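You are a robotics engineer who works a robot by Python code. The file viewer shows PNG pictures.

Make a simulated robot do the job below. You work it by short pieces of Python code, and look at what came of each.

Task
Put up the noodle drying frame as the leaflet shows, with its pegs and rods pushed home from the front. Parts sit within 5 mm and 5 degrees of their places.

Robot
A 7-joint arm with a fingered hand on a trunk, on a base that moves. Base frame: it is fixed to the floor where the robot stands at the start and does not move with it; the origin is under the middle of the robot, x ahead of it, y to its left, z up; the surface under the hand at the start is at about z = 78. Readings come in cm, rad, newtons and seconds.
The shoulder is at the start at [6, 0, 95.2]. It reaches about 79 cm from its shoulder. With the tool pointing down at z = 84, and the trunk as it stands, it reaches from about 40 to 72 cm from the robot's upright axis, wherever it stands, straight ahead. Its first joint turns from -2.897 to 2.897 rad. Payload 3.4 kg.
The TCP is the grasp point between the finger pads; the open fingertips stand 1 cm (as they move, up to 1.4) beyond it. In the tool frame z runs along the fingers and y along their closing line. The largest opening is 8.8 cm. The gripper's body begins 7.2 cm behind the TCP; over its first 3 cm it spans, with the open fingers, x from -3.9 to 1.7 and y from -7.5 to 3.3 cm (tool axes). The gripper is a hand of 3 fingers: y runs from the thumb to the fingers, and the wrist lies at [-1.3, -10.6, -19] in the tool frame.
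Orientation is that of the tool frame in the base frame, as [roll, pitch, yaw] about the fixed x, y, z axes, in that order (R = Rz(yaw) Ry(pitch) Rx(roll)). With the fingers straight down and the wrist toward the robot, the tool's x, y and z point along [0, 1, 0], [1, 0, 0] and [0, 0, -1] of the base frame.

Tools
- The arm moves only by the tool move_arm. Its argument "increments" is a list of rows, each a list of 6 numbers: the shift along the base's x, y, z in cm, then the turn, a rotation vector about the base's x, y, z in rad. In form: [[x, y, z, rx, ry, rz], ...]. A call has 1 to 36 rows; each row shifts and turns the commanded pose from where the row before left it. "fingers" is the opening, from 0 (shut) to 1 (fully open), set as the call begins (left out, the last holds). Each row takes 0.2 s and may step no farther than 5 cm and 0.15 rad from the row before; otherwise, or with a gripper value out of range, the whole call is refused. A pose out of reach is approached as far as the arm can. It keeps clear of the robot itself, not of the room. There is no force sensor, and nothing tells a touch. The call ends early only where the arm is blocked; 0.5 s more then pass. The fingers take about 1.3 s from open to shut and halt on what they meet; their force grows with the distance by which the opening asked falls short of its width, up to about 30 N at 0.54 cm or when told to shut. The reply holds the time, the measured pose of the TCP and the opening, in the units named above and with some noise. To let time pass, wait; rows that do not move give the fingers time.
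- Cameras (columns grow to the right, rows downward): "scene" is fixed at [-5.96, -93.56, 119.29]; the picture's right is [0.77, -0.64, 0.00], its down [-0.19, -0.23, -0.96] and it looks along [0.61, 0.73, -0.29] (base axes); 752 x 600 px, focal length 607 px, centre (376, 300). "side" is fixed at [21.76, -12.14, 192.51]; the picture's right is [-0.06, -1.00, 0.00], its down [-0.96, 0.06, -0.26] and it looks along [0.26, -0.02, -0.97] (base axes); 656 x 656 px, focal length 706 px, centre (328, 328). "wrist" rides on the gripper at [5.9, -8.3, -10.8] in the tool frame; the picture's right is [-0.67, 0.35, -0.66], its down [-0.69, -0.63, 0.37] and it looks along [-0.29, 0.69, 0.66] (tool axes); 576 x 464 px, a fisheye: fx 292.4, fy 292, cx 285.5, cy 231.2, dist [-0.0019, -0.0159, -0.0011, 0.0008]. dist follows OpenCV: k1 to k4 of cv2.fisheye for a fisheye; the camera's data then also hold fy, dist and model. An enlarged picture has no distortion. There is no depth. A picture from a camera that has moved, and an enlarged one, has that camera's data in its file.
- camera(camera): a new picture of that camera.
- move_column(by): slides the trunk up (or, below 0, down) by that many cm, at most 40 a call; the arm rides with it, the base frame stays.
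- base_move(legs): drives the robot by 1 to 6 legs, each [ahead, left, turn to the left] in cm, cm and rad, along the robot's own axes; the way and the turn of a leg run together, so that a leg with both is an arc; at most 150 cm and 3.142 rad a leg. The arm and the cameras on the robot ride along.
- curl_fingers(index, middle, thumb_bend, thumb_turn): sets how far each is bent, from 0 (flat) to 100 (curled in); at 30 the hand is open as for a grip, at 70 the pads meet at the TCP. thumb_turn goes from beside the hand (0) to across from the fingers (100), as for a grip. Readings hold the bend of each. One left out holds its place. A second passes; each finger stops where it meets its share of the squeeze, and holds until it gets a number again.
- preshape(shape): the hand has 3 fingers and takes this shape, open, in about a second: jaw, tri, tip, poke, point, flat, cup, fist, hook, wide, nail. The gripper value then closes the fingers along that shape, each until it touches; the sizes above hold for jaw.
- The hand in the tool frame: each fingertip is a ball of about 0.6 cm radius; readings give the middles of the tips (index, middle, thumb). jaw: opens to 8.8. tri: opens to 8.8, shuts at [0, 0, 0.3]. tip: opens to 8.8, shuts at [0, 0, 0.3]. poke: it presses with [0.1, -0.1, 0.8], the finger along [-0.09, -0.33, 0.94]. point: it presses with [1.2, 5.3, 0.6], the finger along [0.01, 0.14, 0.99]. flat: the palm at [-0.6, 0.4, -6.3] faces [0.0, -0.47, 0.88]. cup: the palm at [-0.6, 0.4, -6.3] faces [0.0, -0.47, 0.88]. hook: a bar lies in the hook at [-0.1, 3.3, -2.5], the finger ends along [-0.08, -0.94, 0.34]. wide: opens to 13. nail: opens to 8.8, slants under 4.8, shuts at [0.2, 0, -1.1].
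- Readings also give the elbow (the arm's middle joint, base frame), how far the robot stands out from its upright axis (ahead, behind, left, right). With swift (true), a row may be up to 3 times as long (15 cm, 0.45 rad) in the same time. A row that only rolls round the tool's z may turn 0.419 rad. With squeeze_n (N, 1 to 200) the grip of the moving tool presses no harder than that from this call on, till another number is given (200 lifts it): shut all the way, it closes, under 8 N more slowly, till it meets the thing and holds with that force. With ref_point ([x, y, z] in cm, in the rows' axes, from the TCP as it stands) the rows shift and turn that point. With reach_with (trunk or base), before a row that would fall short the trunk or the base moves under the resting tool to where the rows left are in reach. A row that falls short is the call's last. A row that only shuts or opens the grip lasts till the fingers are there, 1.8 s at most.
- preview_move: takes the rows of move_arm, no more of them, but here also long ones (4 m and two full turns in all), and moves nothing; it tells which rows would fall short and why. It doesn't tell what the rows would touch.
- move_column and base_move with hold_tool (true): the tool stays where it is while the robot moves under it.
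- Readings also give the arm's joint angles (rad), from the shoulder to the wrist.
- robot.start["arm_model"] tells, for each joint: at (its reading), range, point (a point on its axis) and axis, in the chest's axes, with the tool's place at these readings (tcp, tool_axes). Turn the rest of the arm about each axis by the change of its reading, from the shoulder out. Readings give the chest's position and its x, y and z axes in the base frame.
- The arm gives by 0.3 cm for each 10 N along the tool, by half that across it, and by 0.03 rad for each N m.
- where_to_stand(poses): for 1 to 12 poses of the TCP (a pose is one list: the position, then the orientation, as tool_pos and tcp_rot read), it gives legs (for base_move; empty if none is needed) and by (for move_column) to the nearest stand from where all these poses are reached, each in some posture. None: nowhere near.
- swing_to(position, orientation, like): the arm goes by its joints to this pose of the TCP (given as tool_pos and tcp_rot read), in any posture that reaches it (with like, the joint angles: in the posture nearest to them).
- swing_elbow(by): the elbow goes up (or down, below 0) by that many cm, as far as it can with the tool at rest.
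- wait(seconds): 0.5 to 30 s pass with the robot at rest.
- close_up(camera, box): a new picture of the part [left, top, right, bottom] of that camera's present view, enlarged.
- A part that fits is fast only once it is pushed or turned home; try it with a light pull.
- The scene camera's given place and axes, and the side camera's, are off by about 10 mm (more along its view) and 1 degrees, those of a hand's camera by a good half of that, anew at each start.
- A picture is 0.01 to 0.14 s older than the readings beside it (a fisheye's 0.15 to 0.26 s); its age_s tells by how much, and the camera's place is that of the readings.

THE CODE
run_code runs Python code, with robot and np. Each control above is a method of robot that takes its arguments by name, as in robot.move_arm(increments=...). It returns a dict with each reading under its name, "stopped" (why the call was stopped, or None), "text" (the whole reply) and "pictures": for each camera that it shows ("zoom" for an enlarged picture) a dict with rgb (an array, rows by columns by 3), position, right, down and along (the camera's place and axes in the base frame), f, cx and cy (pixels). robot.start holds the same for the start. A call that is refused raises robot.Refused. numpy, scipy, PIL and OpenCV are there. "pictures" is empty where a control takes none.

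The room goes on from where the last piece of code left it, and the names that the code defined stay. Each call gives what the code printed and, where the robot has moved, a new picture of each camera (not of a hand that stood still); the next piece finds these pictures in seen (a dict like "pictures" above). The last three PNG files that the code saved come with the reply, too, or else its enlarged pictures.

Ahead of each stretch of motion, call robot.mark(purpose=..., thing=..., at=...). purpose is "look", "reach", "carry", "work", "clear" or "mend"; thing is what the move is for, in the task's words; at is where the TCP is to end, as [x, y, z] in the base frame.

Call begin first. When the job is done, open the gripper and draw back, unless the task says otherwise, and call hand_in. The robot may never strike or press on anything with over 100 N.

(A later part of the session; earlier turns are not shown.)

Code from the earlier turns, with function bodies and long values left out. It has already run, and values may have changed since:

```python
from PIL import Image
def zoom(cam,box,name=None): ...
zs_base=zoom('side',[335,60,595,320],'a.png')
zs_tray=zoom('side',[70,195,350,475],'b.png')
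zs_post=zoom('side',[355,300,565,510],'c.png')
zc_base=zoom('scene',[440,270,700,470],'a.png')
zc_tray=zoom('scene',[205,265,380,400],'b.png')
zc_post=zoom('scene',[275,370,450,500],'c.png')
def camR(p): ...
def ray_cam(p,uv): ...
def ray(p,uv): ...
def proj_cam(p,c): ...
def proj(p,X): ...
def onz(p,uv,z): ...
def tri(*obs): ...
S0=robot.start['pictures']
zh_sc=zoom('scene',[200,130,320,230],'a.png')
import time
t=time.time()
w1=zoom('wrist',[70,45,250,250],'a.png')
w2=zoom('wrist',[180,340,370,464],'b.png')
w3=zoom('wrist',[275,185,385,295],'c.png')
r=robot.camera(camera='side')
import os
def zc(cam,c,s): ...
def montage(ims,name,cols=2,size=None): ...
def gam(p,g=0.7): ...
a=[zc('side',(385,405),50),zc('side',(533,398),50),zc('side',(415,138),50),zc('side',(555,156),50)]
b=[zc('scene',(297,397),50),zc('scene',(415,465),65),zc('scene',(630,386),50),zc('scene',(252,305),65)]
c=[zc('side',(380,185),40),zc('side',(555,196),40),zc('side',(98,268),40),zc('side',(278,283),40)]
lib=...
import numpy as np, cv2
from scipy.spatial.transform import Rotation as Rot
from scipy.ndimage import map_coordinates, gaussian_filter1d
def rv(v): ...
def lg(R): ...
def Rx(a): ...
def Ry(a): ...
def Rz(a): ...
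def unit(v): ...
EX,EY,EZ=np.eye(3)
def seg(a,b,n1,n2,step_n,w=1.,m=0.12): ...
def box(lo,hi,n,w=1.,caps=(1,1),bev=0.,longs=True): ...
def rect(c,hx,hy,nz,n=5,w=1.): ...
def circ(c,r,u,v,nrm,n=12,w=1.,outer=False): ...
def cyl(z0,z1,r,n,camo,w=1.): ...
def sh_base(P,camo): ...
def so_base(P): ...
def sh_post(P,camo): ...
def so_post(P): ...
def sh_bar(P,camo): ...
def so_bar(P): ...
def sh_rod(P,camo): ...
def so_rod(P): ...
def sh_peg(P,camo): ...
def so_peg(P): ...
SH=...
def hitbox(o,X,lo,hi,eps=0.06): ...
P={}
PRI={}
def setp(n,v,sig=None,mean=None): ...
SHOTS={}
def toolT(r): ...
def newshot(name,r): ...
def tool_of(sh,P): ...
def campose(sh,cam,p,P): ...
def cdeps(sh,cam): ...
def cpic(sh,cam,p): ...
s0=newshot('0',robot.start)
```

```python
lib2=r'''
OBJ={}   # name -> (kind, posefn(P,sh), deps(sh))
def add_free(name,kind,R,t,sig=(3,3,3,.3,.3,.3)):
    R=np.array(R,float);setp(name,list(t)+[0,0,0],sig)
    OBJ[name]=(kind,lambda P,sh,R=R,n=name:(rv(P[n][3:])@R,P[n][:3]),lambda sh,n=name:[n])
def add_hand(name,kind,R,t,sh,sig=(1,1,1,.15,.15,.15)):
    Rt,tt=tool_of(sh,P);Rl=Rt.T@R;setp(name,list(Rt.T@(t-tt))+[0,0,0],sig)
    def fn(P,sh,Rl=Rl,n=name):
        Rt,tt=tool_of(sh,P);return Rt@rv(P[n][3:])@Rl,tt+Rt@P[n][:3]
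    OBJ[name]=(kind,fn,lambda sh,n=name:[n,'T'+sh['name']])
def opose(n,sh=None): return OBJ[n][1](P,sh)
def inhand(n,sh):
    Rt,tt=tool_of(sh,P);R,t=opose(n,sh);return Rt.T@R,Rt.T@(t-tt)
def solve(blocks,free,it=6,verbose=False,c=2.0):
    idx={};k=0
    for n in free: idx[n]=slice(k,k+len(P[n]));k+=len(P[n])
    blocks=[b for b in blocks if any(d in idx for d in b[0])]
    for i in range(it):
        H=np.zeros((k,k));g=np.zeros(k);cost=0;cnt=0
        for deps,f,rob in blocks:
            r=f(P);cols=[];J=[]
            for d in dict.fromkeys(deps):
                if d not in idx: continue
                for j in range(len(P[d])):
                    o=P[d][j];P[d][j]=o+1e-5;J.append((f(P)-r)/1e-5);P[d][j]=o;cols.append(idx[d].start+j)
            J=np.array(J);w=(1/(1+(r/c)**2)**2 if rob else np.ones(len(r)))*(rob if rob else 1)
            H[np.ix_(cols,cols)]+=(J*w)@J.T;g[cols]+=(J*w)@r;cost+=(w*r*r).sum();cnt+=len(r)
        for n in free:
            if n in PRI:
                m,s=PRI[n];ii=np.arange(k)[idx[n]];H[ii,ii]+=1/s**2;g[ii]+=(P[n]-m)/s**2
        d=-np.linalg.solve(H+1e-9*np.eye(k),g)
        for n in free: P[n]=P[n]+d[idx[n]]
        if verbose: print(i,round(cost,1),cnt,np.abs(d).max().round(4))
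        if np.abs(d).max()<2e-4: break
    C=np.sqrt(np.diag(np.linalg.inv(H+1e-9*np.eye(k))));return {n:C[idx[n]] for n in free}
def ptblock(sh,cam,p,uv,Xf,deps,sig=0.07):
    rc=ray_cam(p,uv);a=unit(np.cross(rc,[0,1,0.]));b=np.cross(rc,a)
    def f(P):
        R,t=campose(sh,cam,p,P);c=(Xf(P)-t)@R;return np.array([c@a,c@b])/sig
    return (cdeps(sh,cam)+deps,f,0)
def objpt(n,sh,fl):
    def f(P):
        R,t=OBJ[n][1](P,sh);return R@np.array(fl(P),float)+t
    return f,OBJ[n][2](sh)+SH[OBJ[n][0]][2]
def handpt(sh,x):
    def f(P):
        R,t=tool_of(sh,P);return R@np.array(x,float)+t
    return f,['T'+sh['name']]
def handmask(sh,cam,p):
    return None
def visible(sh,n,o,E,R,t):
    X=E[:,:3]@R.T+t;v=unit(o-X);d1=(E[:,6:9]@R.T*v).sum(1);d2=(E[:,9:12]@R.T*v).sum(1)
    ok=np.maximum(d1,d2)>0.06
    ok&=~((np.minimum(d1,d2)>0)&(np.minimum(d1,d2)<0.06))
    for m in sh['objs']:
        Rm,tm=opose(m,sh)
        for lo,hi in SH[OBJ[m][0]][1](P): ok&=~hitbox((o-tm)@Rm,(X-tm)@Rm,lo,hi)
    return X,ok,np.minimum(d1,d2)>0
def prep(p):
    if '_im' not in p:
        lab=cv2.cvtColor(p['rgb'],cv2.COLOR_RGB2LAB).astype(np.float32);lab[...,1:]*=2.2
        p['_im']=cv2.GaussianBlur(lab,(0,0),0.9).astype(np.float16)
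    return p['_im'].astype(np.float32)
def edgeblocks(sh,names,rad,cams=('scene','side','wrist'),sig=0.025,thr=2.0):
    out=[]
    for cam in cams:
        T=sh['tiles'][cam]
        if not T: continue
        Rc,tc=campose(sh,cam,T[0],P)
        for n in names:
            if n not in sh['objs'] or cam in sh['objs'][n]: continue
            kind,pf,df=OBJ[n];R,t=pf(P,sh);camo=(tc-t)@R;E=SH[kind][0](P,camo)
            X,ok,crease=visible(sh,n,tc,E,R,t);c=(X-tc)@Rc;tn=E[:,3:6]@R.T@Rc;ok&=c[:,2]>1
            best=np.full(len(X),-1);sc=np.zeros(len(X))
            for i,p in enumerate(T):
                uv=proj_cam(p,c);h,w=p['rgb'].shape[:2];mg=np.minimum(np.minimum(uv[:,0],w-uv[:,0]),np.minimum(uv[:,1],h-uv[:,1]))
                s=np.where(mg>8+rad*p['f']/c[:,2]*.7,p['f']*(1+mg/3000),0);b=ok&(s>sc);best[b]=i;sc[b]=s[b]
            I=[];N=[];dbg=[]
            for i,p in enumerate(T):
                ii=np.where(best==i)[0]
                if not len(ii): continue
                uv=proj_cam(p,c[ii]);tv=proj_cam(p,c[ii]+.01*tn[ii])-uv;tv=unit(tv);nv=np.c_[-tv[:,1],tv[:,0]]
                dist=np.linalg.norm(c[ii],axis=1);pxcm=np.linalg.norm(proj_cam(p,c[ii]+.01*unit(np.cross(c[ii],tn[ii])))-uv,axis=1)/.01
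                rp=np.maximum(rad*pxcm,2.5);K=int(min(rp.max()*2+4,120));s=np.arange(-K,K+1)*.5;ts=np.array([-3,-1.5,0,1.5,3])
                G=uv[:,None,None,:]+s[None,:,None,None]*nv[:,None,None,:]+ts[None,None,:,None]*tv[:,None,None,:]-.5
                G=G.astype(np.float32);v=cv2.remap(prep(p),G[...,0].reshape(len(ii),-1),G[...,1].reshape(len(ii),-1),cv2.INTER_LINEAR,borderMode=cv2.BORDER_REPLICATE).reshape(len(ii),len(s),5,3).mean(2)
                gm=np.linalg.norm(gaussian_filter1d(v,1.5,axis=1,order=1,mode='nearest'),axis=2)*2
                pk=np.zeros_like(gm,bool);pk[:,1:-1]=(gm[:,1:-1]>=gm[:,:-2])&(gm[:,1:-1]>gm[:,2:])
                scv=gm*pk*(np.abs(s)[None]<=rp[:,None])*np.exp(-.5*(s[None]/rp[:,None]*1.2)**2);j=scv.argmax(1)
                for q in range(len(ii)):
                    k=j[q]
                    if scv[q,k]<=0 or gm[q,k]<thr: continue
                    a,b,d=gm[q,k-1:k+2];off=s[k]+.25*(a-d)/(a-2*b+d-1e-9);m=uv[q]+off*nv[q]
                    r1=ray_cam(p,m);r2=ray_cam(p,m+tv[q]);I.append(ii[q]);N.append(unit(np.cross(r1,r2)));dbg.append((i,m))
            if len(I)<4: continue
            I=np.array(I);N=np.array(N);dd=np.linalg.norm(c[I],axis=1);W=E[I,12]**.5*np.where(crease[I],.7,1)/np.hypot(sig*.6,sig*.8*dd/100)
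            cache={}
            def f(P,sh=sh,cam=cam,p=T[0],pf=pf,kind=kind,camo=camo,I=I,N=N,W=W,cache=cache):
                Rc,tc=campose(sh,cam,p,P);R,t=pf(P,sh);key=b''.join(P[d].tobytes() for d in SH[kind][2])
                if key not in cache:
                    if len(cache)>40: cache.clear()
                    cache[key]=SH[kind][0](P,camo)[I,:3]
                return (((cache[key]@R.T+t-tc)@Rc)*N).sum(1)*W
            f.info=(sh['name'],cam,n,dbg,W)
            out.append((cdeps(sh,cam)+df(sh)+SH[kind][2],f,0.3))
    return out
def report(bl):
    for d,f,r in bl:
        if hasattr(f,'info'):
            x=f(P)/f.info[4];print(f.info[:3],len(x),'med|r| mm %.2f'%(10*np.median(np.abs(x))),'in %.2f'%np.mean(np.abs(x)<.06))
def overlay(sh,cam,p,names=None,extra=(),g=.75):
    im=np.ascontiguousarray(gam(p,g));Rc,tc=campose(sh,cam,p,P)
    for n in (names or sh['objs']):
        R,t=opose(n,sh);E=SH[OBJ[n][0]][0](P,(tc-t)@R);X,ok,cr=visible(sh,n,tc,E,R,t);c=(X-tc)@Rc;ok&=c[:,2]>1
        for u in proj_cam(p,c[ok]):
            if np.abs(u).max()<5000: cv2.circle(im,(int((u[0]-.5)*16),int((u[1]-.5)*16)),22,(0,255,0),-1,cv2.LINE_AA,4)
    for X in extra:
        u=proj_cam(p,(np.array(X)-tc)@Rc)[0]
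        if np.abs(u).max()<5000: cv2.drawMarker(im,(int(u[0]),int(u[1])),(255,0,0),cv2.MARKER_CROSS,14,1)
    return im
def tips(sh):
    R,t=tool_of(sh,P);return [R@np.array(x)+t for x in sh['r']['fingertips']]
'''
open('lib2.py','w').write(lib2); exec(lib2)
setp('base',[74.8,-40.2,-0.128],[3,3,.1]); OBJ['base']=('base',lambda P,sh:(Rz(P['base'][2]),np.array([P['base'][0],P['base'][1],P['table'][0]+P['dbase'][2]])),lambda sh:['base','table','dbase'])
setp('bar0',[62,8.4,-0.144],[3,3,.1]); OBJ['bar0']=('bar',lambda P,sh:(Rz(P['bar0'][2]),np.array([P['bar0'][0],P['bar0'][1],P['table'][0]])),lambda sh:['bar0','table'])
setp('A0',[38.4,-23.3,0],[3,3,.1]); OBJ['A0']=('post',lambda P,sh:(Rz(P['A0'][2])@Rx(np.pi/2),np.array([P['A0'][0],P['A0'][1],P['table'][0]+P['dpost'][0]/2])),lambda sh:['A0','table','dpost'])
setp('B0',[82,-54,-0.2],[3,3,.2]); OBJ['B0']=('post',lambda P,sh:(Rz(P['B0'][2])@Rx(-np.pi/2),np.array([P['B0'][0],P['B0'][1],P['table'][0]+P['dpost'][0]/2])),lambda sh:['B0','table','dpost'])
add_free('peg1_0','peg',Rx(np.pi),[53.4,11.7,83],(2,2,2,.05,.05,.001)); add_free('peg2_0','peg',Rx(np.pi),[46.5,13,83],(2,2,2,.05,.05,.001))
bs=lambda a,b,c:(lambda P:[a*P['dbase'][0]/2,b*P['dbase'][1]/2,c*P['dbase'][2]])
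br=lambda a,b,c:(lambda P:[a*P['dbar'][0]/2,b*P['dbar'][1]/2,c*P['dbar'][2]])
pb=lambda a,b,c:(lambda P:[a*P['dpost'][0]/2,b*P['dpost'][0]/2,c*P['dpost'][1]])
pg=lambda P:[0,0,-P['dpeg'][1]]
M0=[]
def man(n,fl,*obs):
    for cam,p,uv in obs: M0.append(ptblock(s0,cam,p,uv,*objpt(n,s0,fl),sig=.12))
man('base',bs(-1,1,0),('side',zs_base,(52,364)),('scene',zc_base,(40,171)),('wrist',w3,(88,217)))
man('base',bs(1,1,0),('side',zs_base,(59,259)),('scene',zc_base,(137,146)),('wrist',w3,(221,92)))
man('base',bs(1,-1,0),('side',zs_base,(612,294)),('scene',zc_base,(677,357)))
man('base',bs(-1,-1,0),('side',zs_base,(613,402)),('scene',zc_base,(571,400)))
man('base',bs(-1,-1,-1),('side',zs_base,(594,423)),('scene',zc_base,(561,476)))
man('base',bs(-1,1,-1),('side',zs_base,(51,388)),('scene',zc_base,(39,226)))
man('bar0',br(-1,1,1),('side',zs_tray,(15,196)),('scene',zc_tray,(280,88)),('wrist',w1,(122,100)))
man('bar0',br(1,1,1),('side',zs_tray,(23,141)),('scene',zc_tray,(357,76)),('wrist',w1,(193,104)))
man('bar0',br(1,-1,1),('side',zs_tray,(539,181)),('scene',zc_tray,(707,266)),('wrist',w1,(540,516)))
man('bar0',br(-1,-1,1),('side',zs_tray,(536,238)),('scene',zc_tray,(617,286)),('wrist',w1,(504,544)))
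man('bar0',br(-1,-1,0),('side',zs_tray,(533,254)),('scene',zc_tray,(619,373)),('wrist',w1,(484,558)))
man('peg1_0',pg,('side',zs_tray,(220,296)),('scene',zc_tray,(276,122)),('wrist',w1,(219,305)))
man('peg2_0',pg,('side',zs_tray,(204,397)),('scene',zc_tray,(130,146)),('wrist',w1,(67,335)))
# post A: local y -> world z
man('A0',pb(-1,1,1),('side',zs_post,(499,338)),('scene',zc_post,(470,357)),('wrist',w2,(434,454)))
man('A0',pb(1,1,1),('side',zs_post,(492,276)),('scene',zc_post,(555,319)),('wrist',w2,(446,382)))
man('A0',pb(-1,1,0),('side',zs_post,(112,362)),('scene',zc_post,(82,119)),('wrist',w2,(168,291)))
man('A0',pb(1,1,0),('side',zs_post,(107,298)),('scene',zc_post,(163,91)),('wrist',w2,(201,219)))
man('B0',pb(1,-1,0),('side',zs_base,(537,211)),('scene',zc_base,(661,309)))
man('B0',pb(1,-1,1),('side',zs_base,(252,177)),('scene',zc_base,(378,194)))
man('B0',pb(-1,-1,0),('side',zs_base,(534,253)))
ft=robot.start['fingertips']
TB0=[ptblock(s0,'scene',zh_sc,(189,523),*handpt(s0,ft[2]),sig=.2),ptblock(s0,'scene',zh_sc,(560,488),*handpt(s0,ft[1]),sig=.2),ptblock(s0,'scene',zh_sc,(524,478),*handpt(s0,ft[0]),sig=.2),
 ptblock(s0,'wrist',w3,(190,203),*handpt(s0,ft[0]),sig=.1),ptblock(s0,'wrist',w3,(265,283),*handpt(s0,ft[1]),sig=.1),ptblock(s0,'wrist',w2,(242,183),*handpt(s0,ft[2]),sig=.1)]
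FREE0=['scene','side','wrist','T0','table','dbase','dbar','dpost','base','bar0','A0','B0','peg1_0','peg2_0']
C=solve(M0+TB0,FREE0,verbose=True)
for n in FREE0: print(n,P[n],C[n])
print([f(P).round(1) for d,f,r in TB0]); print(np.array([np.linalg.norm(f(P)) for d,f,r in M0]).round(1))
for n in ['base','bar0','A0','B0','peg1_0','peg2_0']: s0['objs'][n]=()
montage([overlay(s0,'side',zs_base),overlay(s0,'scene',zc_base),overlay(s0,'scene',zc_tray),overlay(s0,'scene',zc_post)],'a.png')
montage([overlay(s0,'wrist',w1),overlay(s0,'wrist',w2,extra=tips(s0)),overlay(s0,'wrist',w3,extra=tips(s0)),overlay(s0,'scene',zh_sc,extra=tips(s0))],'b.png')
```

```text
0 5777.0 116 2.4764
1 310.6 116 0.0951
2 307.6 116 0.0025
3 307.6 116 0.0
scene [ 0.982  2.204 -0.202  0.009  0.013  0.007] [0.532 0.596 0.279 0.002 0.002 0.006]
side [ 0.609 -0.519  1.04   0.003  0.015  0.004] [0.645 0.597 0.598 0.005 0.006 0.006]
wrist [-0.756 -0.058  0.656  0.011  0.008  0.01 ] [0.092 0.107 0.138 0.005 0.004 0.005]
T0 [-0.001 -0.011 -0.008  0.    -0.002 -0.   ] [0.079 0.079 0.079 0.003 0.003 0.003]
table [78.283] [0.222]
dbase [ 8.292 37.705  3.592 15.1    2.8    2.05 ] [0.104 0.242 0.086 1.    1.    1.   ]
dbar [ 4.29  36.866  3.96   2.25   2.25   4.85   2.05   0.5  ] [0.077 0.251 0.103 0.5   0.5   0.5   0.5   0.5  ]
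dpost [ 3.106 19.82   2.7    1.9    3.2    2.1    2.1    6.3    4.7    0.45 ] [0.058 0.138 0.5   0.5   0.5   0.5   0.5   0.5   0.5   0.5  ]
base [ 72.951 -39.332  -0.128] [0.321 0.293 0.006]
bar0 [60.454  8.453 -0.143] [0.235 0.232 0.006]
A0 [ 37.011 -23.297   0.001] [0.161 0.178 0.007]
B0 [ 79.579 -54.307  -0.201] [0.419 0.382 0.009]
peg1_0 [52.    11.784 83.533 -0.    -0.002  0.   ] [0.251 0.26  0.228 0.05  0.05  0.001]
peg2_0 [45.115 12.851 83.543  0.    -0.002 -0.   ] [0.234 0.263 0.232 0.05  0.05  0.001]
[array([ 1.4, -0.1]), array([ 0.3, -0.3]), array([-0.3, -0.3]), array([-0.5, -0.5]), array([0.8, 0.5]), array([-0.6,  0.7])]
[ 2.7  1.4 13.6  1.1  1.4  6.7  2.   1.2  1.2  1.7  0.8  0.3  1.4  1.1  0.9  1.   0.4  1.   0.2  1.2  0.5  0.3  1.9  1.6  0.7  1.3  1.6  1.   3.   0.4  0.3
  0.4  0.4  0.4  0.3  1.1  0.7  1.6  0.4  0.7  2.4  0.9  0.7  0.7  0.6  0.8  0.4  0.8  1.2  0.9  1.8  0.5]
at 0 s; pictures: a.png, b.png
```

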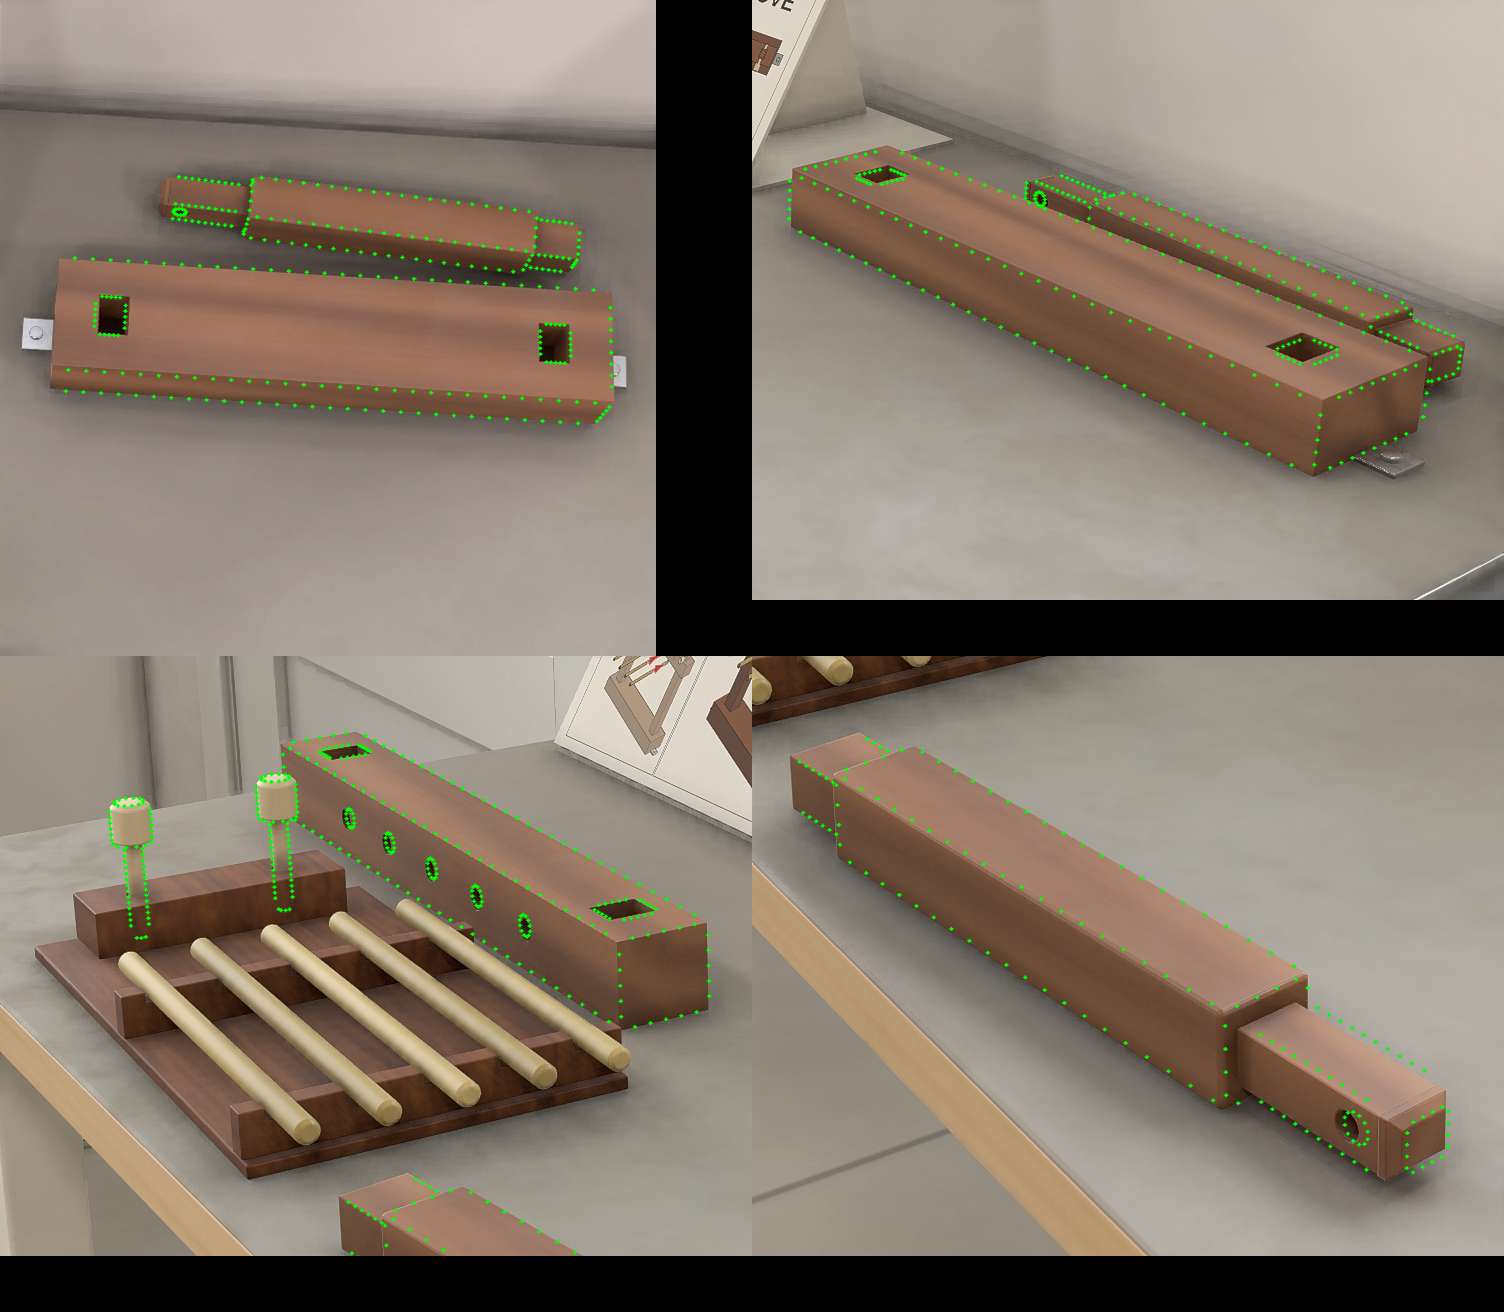

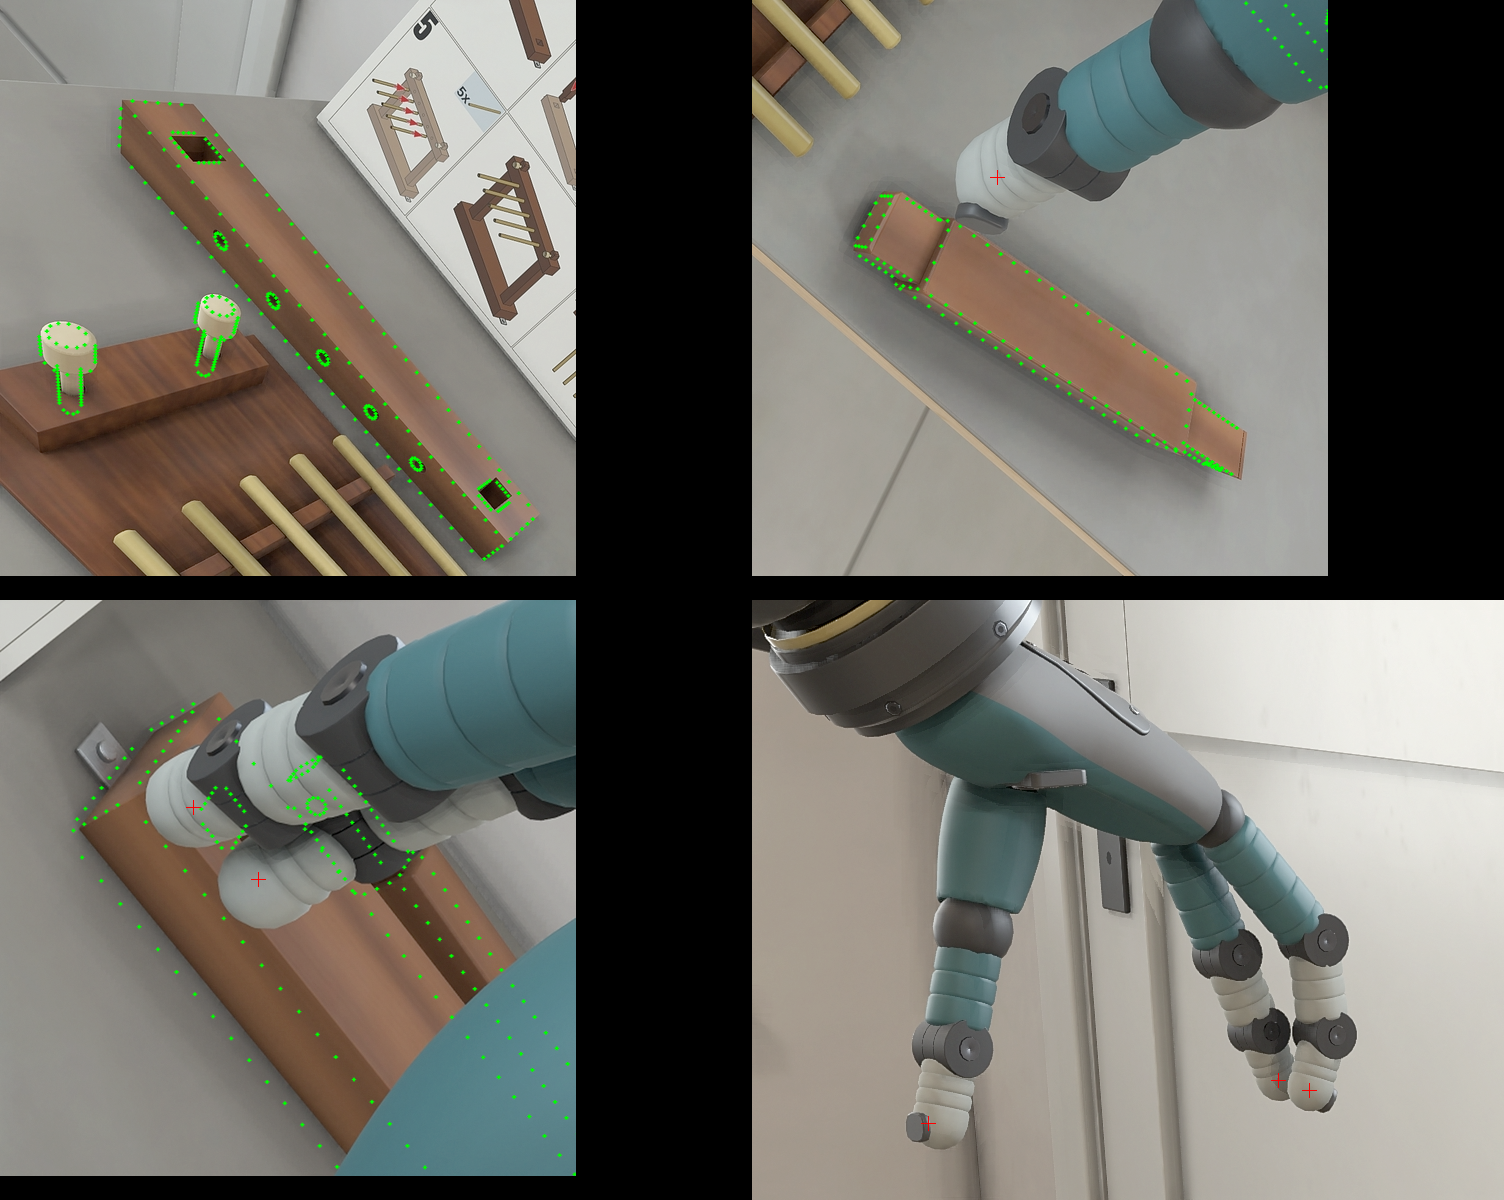

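```python
M0[2]=ptblock(s0,'wrist',w3,(80,227),*objpt('base',s0,bs(-1,1,-1)),sig=.12)
C=solve(M0+TB0,FREE0)
print(np.array([np.linalg.norm(f(P)) for d,f,r in M0]).round(1))
# rods
ends_sc=[((403,253),(620,402)),((338,265),(544,420)),((270,278),(468,437)),((199,291),(387,457)),((127,304),(308,476))]
ends_sd=[((347,284),(643,313)),((341,327),(638,357)),((334,372),(634,402)),((328,416),None),((321,462),None)]
cs=cpic(s0,'scene',zc_tray);cd=cpic(s0,'side',zs_tray)
RE=[]
for k in range(5):
    a,e=tri((cs,ends_sc[k][0]),(cd,ends_sd[k][0]))
    if ends_sd[k][1]: b,e2=tri((cs,ends_sc[k][1]),(cd,ends_sd[k][1]))
    else: b=onz(cs,ends_sc[k][1],RE[-1][1][2]);e2=None
    RE.append((a,b));print(k,a,b,np.linalg.norm(a-b),e,e2)
def zframe(z):
    z=unit(z);x=unit(np.cross([0,0,1.],z)) if abs(z[2])<.9 else unit(np.cross([0,1.,0],z));return np.c_[x,np.cross(z,x),z]
def add_rod(name,a,b):
    R=zframe(b-a);setp(name,list((a+b)/2)+[0,0],(2,2,2,.2,.2))
    OBJ[name]=('rod',lambda P,sh,R=R,n=name:(R@rv([P[n][3],P[n][4],0]),P[n][:3]),lambda sh,n=name:[n])
for k in range(5): add_rod('rod%d_0'%k,*RE[k]); s0['objs']['rod%d_0'%k]=()
P['drod'][1]=np.mean([np.linalg.norm(a-b) for a,b in RE[:3]])
s0['objs']['B0']=('wrist',)
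FREE0+=['drod']+['rod%d_0'%k for k in range(5)]
names=[n for n in s0['objs'] if not n.startswith('peg')]
t=time.time()
for rad in(.3,.2,.12,.08):
    EB0=edgeblocks(s0,names,rad); C=solve(M0+TB0+EB0,FREE0,it=5,c=rad/.04); print(rad,time.time()-t)
report(EB0)
for n in FREE0: print(n,P[n],C[n])
T=s0['tiles']
montage([overlay(s0,'side',T['side'][i]) for i in (0,2,5,6)],'a.png')
montage([overlay(s0,'scene',T['scene'][i]) for i in (2,4,5,6)],'b.png')
montage([overlay(s0,'wrist',T['wrist'][i]) for i in (0,2,4,6,8,9)],'c.png',cols=3)
```

```text
[0.6 1.  0.3 0.6 0.5 0.5 0.6 0.6 0.3 0.5 0.4 0.5 0.3 0.5 1.1 0.8 0.1 0.8 0.2 0.3 0.2 0.8 1.5 1.8 0.5 2.3 1.4 0.6 1.4 0.3 0.3 0.3 0.5 0.3 0.4 0.7 0.3 0.6 0.1
 0.2 1.2 0.6 0.7 1.  0.7 0.9 0.3 0.5 0.4 1.  1.2 0.4]
0 [53.694  3.993 80.223] [ 50.245 -16.977  80.41 ] 21.252456562119644 [0.01, 0.01] [0.03, 0.03]
1 [50.546  4.477 80.261] [ 47.053 -16.405  80.375] 21.173092842718226 [0.0, 0.0] [0.05, 0.05]
2 [47.337  5.023 80.259] [ 43.852 -15.926  80.423] 21.237777514846453 [0.03, 0.03] [0.03, 0.03]
3 [44.146  5.519 80.303] [ 40.517 -15.481  80.423] 21.3119283066361 [0.02, 0.02] None
4 [40.936  6.05  80.341] [ 37.423 -15.025  80.423] 21.366088368489457 [0.0, 0.0] None
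0.3 4.862805366516113
0.2 7.911684513092041
0.12 10.709619760513306
0.08 14.304645538330078
('0', 'scene', 'base') 166 med|r| mm 0.12 in 1.00
('0', 'scene', 'bar0') 215 med|r| mm 0.05 in 1.00
('0', 'scene', 'A0') 147 med|r| mm 0.07 in 0.86
('0', 'scene', 'B0') 103 med|r| mm 0.21 in 0.95
('0', 'scene', 'rod0_0') 60 med|r| mm 0.10 in 0.98
('0', 'scene', 'rod1_0') 62 med|r| mm 0.06 in 0.97
('0', 'scene', 'rod2_0') 59 med|r| mm 0.05 in 0.98
('0', 'scene', 'rod3_0') 62 med|r| mm 0.05 in 0.98
('0', 'scene', 'rod4_0') 63 med|r| mm 0.10 in 0.97
('0', 'side', 'base') 143 med|r| mm 0.06 in 1.00
('0', 'side', 'bar0') 219 med|r| mm 0.03 in 1.00
('0', 'side', 'A0') 152 med|r| mm 0.21 in 0.80
('0', 'side', 'B0') 135 med|r| mm 0.18 in 0.92
('0', 'side', 'rod0_0') 50 med|r| mm 0.04 in 1.00
('0', 'side', 'rod1_0') 46 med|r| mm 0.07 in 1.00
('0', 'side', 'rod2_0') 46 med|r| mm 0.07 in 0.98
('0', 'side', 'rod3_0') 44 med|r| mm 0.09 in 0.98
('0', 'side', 'rod4_0') 40 med|r| mm 0.06 in 0.97
('0', 'wrist', 'base') 40 med|r| mm 0.09 in 0.97
('0', 'wrist', 'bar0') 208 med|r| mm 0.03 in 1.00
('0', 'wrist', 'A0') 137 med|r| mm 0.36 in 0.72
('0', 'wrist', 'rod0_0') 60 med|r| mm 0.06 in 1.00
('0', 'wrist', 'rod1_0') 60 med|r| mm 0.02 in 1.00
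('0', 'wrist', 'rod2_0') 60 med|r| mm 0.02 in 1.00
('0', 'wrist', 'rod3_0') 58 med|r| mm 0.03 in 1.00
('0', 'wrist', 'rod4_0') 58 med|r| mm 0.04 in 1.00
scene [0.412 1.435 0.116 0.007 0.013 0.007] [0.509 0.531 0.14  0.    0.    0.005]
side [-0.572 -0.329  1.181 -0.     0.006  0.004] [0.212 0.192 0.503 0.001 0.002 0.005]
wrist [-0.566 -0.177  0.776  0.004 -0.002  0.008] [0.071 0.092 0.117 0.004 0.003 0.004]
T0 [ 0.011 -0.006 -0.009  0.001 -0.    -0.   ] [0.079 0.079 0.079 0.003 0.003 0.003]
table [77.966] [0.196]
dbase [ 7.982 38.003  3.971 15.027  2.862  2.069] [0.047 0.214 0.024 0.085 0.036 0.032]
dbar [ 4.403 37.045  4.     2.254  1.901  5.008  2.028  0.502] [0.026 0.208 0.025 0.024 0.022 0.029 0.017 0.008]
dpost [ 3.23  20.041  2.795  1.993  3.28   2.176  1.745  6.301  4.486  0.438] [0.02  0.115 0.021 0.027 0.029 0.016 0.021 0.045 0.037 0.015]
base [ 73.102 -39.685  -0.129] [0.273 0.265 0.005]
bar0 [60.435  8.507 -0.141] [0.198 0.179 0.005]
A0 [ 36.873 -23.405   0.001] [0.127 0.131 0.005]
B0 [ 79.948 -54.85   -0.199] [0.35  0.348 0.005]
peg1_0 [51.924 11.828 83.305 -0.    -0.002 -0.   ] [0.227 0.222 0.212 0.05  0.05  0.001]
peg2_0 [45.001 12.901 83.34   0.    -0.002 -0.   ] [0.215 0.221 0.215 0.05  0.05  0.001]
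drod [ 0.499 21.009] [0.004 0.118]
rod0_0 [51.899 -6.609 80.468  0.011  0.001] [0.137 0.122 0.185 0.002 0.006]
rod1_0 [48.734 -6.092 80.475  0.008  0.004] [0.128 0.115 0.185 0.002 0.006]
rod2_0 [45.572 -5.575 80.474  0.011  0.004] [0.12  0.11  0.185 0.002 0.005]
rod3_0 [42.406 -5.056 80.481  0.009  0.01 ] [0.116 0.107 0.185 0.002 0.005]
rod4_0 [39.242 -4.535 80.485  0.008  0.003] [0.114 0.108 0.185 0.002 0.005]
at 0 s; pictures: a.png, b.png, c.png
```

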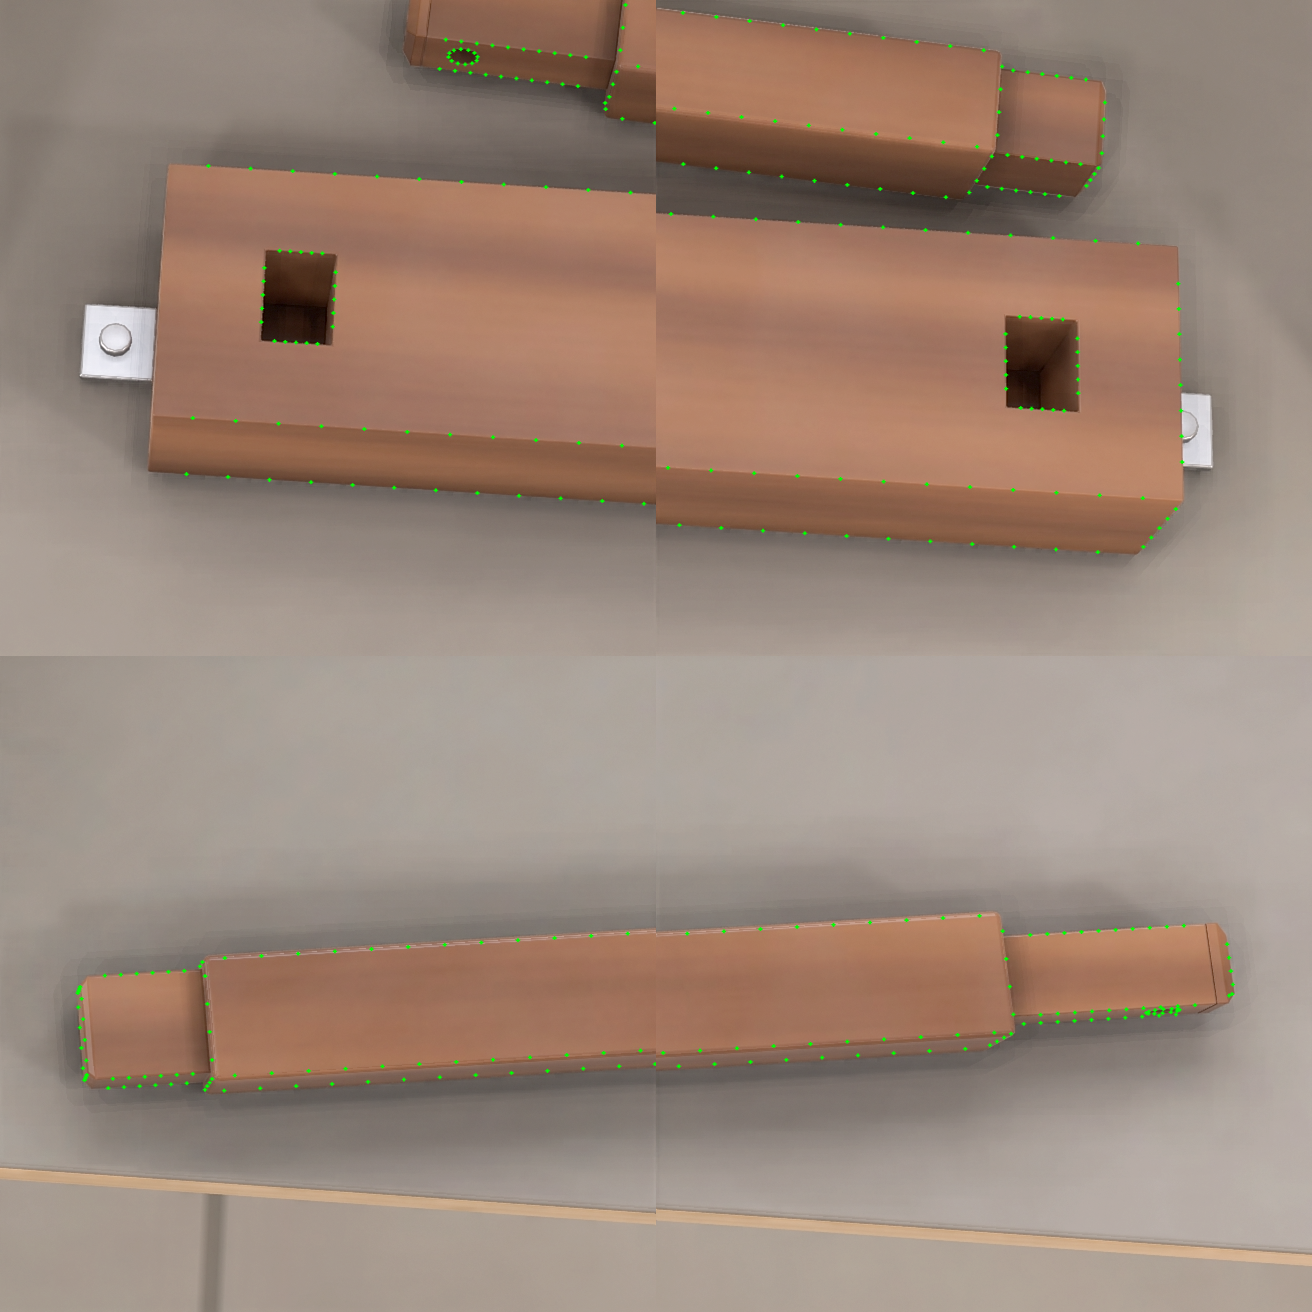

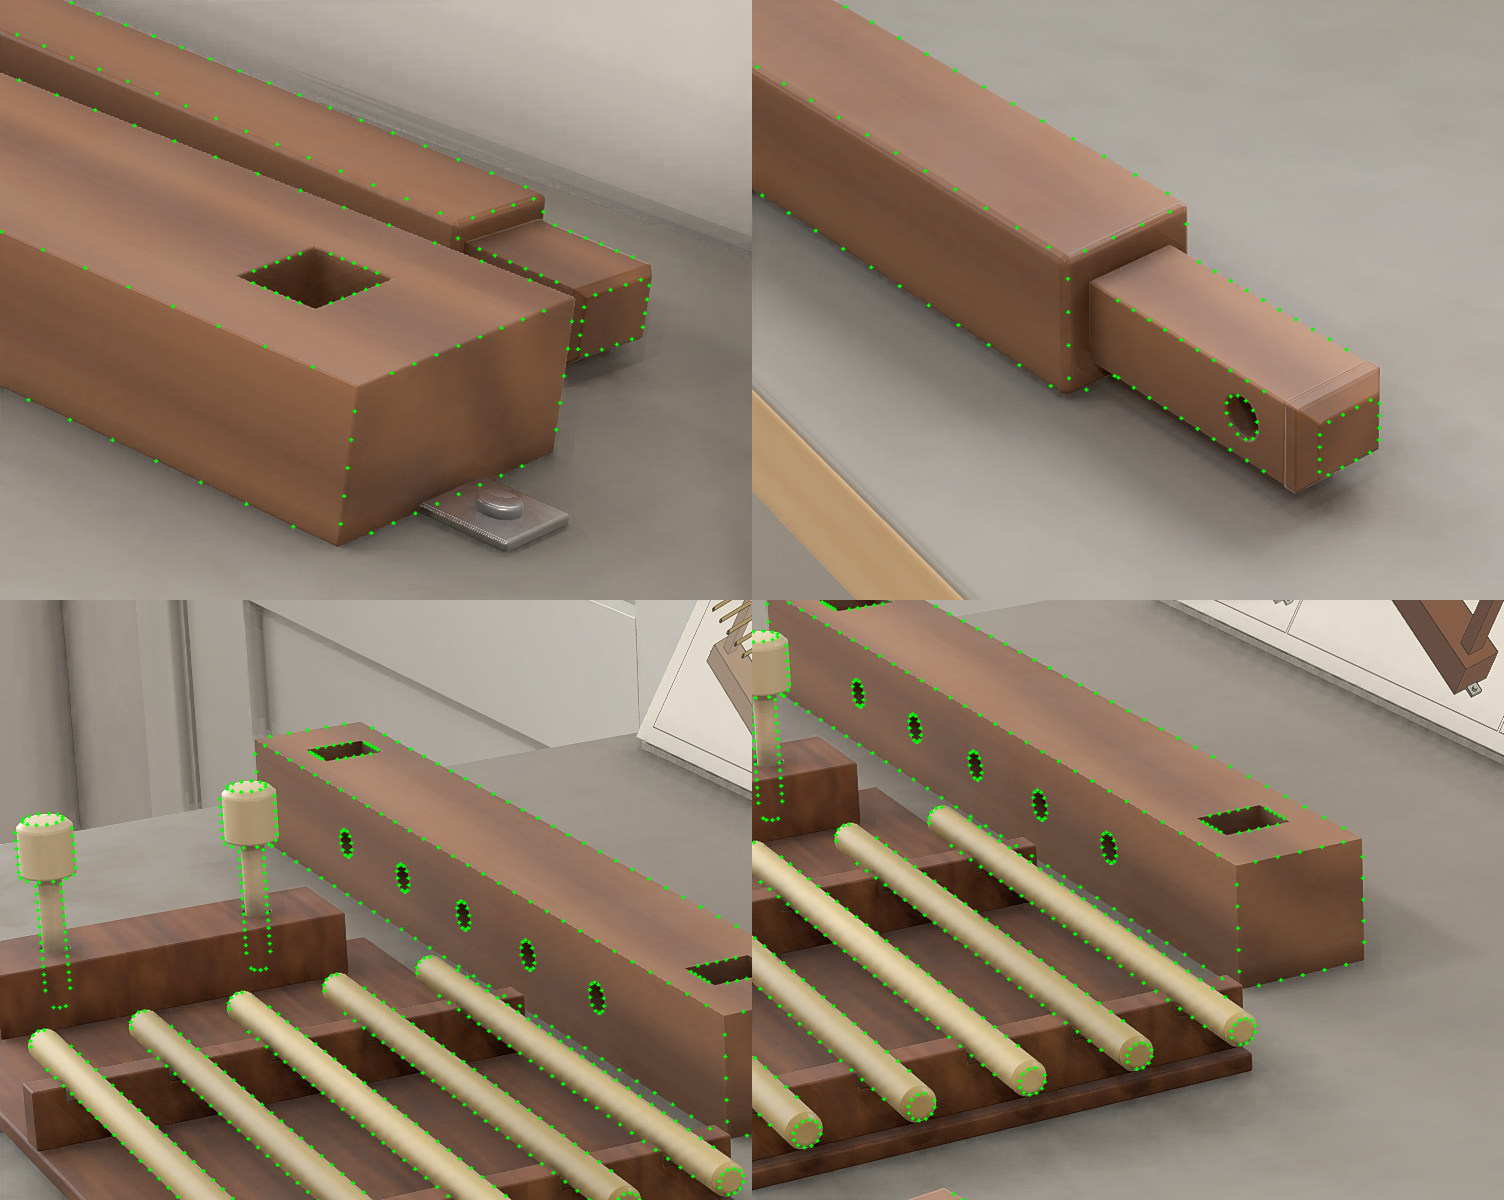

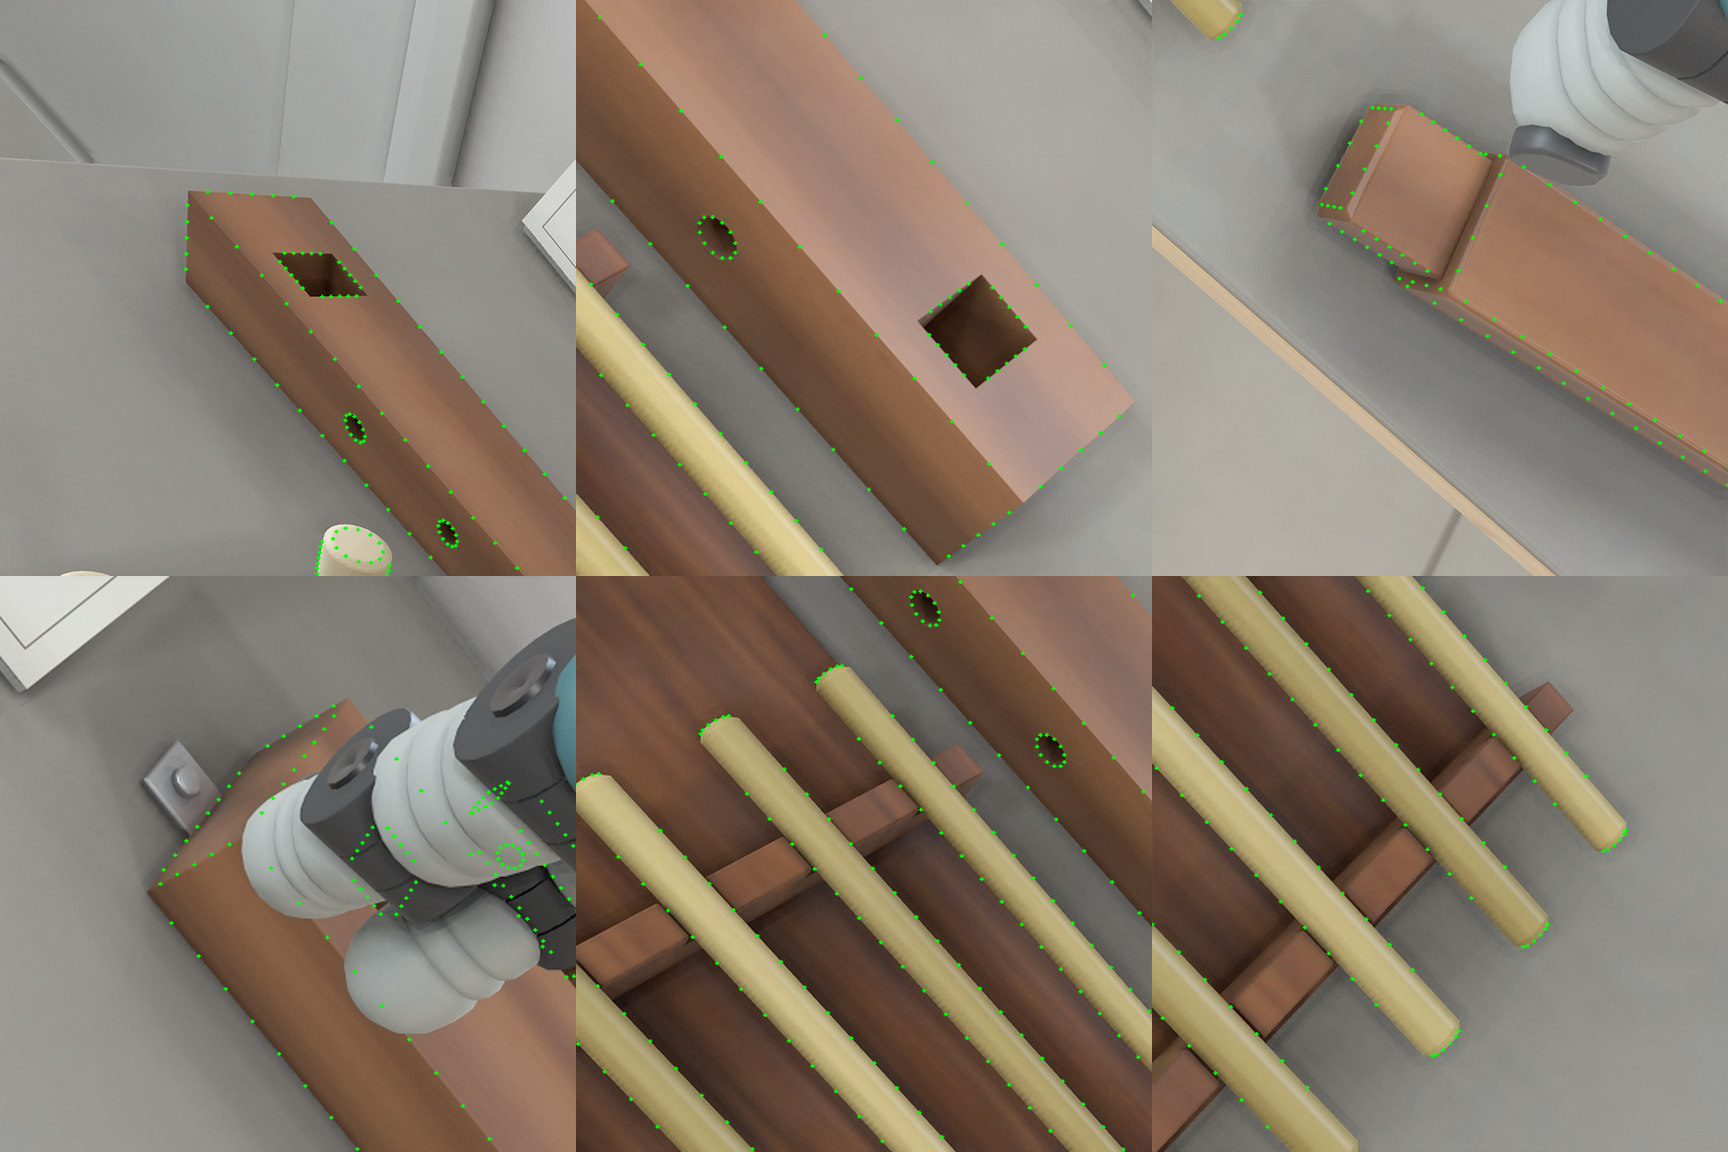

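```python
def sh_post(P,camo):
    pw,pl,lx,ly,ll,ux,uy,ul,hz,hr,py,bev=P['dpost']
    e=box([-pw/2,-py/2,0],[pw/2,py/2,pl],(4,4,20),w=.4,bev=bev)
    e+=box([-lx/2,-ly/2,-ll+.2],[lx/2,ly/2,0],(4,4,6),caps=(0,0))
    e+=box([-ux/2,-uy/2,pl],[ux/2,uy/2,pl+ul-.3],(4,4,10),caps=(0,0))
    e+=box([-lx/2+.2,-ly/2+.2,-ll],[lx/2-.2,ly/2-.2,0],(4,4,1),caps=(1,0),longs=False,w=.4)
    e+=box([-ux/2+.3,-uy/2+.3,pl],[ux/2-.3,uy/2-.3,pl+ul],(4,4,1),caps=(0,1),longs=False,w=.4)
    for s in(1,-1): e+=circ([s*ux/2,0,pl+hz],hr,EY,EZ,s*EX,12)
    return np.vstack(e)
def so_post(P):
    pw,pl,lx,ly,ll,ux,uy,ul,hz,hr,py,bev=P['dpost'];q=pw/2-.06;s=py/2-.06
    return [([-q,-s,0.06],[q,s,pl-.06]),([-lx/2,-ly/2,-ll+.2],[lx/2,ly/2,0]),([-ux/2,-uy/2,pl],[ux/2,uy/2,pl+ul-.3])]
SH['post']=(sh_post,so_post,['dpost'])
setp('dpost',list(P['dpost'])+[3.2,.03],[.3]*11+[.01])
OBJ['A0']=('post',lambda P,sh:(Rz(P['A0'][2])@Rx(np.pi/2)@Rz(P['A0'][4]),np.array([P['A0'][0],P['A0'][1],P['table'][0]+P['dpost'][10]/2+P['A0'][3]])),lambda sh:['A0','table','dpost'])
OBJ['B0']=('post',lambda P,sh:(Rz(P['B0'][2])@Rx(-np.pi/2)@Rz(P['B0'][4]),np.array([P['B0'][0],P['B0'][1],P['table'][0]+P['dpost'][10]/2+P['B0'][3]])),lambda sh:['B0','table','dpost'])
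setp('A0',list(P['A0'])+[0,0],[3,3,.1,.05,.05]);setp('B0',list(P['B0'])+[0,0],[3,3,.1,.05,.05])
for rad in(.2,.15,.1,.08):
    EB0=edgeblocks(s0,names,rad); C=solve(TB0+EB0,[n for n in FREE0 if not n.startswith('peg')],it=5,c=rad/.04)
report([b for b in EB0 if b[1].info[2] in('A0','B0')])
for n in C: print(n,P[n],C[n])
sd=cpic(s0,'side',S0['side']);sc=cpic(s0,'scene',S0['scene'])
print('table front',onz(sd,(35,408),78),onz(sd,(655,450),78),onz(sc,(173,311),78),onz(sc,(462,598),78))
print('table back',onz(sd,(330,103),78),onz(sd,(620,121),78))
print('leaflet',onz(sd,(82,191),78),onz(sd,(320,207),78),tri((sd,(41,17)),(sc,(384,175))),tri((sd,(324,36)),(sc,(502,179))))
print('other',onz(sd,(622,224),78),onz(sd,(635,240),80),onz(sd,(637,305),80),onz(sc,(553,578),82),onz(sc,(643,490),81))
print('leg',onz(sd,(176,434),0),onz(sc,(235,598),0))
for z in (60,70,75): print('trunk',z,onz(sd,(130,547),z),onz(sd,(316,538),z),onz(sc,(138,415),z))
for z in (20,30): print('base',z,onz(sd,(200,510),z),onz(sd,(360,505),z))
montage([gam(zc('side',(250,560),220)),gam(zc('scene',(90,400),300))],'a.png')
montage([overlay(s0,'side',T['side'][5]),overlay(s0,'scene',T['scene'][3]),overlay(s0,'wrist',T['wrist'][4]),overlay(s0,'wrist',T['wrist'][5])],'b.png')
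```

```text
('0', 'scene', 'A0') 150 med|r| mm 0.11 in 0.99
('0', 'scene', 'B0') 111 med|r| mm 0.18 in 0.98
('0', 'side', 'A0') 159 med|r| mm 0.08 in 0.97
('0', 'side', 'B0') 145 med|r| mm 0.10 in 0.97
('0', 'wrist', 'A0') 141 med|r| mm 0.05 in 1.00
scene [0.347 1.262 0.178 0.007 0.014 0.007] [0.505 0.513 0.145 0.    0.001 0.005]
side [-0.683 -0.345  1.306 -0.     0.005  0.004] [0.22  0.193 0.482 0.001 0.002 0.005]
wrist [-0.575 -0.17   0.755  0.004 -0.002  0.009] [0.072 0.092 0.116 0.004 0.003 0.004]
T0 [ 0.004 -0.006 -0.008  0.001 -0.001 -0.   ] [0.079 0.079 0.079 0.003 0.003 0.003]
table [77.932] [0.192]
dbase [ 8.006 38.088  3.957 15.053  2.866  2.074] [0.045 0.205 0.024 0.081 0.036 0.032]
dbar [ 4.411 37.108  4.004  2.257  1.904  5.016  2.029  0.503] [0.025 0.2   0.024 0.024 0.022 0.028 0.017 0.007]
dpost [ 3.407 20.08   2.793  1.993  3.288  2.177  1.759  6.317  4.497  0.443  3.102  0.032] [0.029 0.112 0.02  0.028 0.032 0.016 0.022 0.047 0.039 0.015 0.031 0.01 ]
base [ 73.15  -39.74   -0.129] [0.268 0.261 0.005]
bar0 [60.464  8.541 -0.141] [0.196 0.178 0.005]
A0 [ 36.868 -23.425   0.001   0.065  -0.007] [0.129 0.13  0.005 0.029 0.004]
B0 [ 80.069 -54.938  -0.198  -0.005  -0.018] [0.345 0.341 0.005 0.025 0.006]
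drod [ 0.499 21.034] [0.003 0.113]
rod0_0 [51.91  -6.599 80.436  0.011  0.001] [0.137 0.122 0.181 0.002 0.006]
rod1_0 [48.74  -6.083 80.445  0.009  0.005] [0.128 0.115 0.181 0.002 0.006]
rod2_0 [45.573 -5.564 80.446  0.012  0.004] [0.122 0.11  0.181 0.002 0.005]
rod3_0 [42.402 -5.044 80.454  0.009  0.01 ] [0.117 0.108 0.181 0.002 0.005]
rod4_0 [39.234 -4.521 80.459  0.008  0.003] [0.116 0.108 0.181 0.002 0.005]
table front [40.411 34.604 78.   ] [ 27.522 -66.09   78.   ] [40.351 34.467 78.   ] [ 27.599 -63.143  78.   ]
table back [ 93.969 -17.298  78.   ] [ 87.084 -70.197  78.   ]
leaflet [78.948 27.953 78.   ] [ 73.331 -14.267  78.   ] (array([ 94.384,  25.734, 104.049]), [0.08, 0.08]) (array([ 87.577, -16.322, 106.317]), [0.6, 0.6])
other [ 66.919 -67.223  78.   ] [ 63.058 -68.026  80.   ] [ 51.472 -66.39   80.   ] [ 31.768 -69.388  82.   ] [ 50.568 -67.457  81.   ]
leg [43.975 27.594  0.   ] [45.655 29.633  0.   ]
trunk 60 [16.995 23.626 60.   ] [ 16.536 -10.103  60.   ] [27.702 26.815 60.   ]
trunk 70 [17.3   20.928 70.   ] [ 16.875 -10.281  70.   ] [22.1    6.785 70.   ]
trunk 75 [17.453 19.578 75.   ] [ 17.045 -10.37   75.   ] [19.299 -3.23  75.   ]
base 20 [23.228 17.855 20.   ] [ 22.096 -20.301  20.   ]
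base 30 [23.104 16.109 30.   ] [ 22.037 -19.852  30.   ]
at 0 s; pictures: a.png, b.png
```

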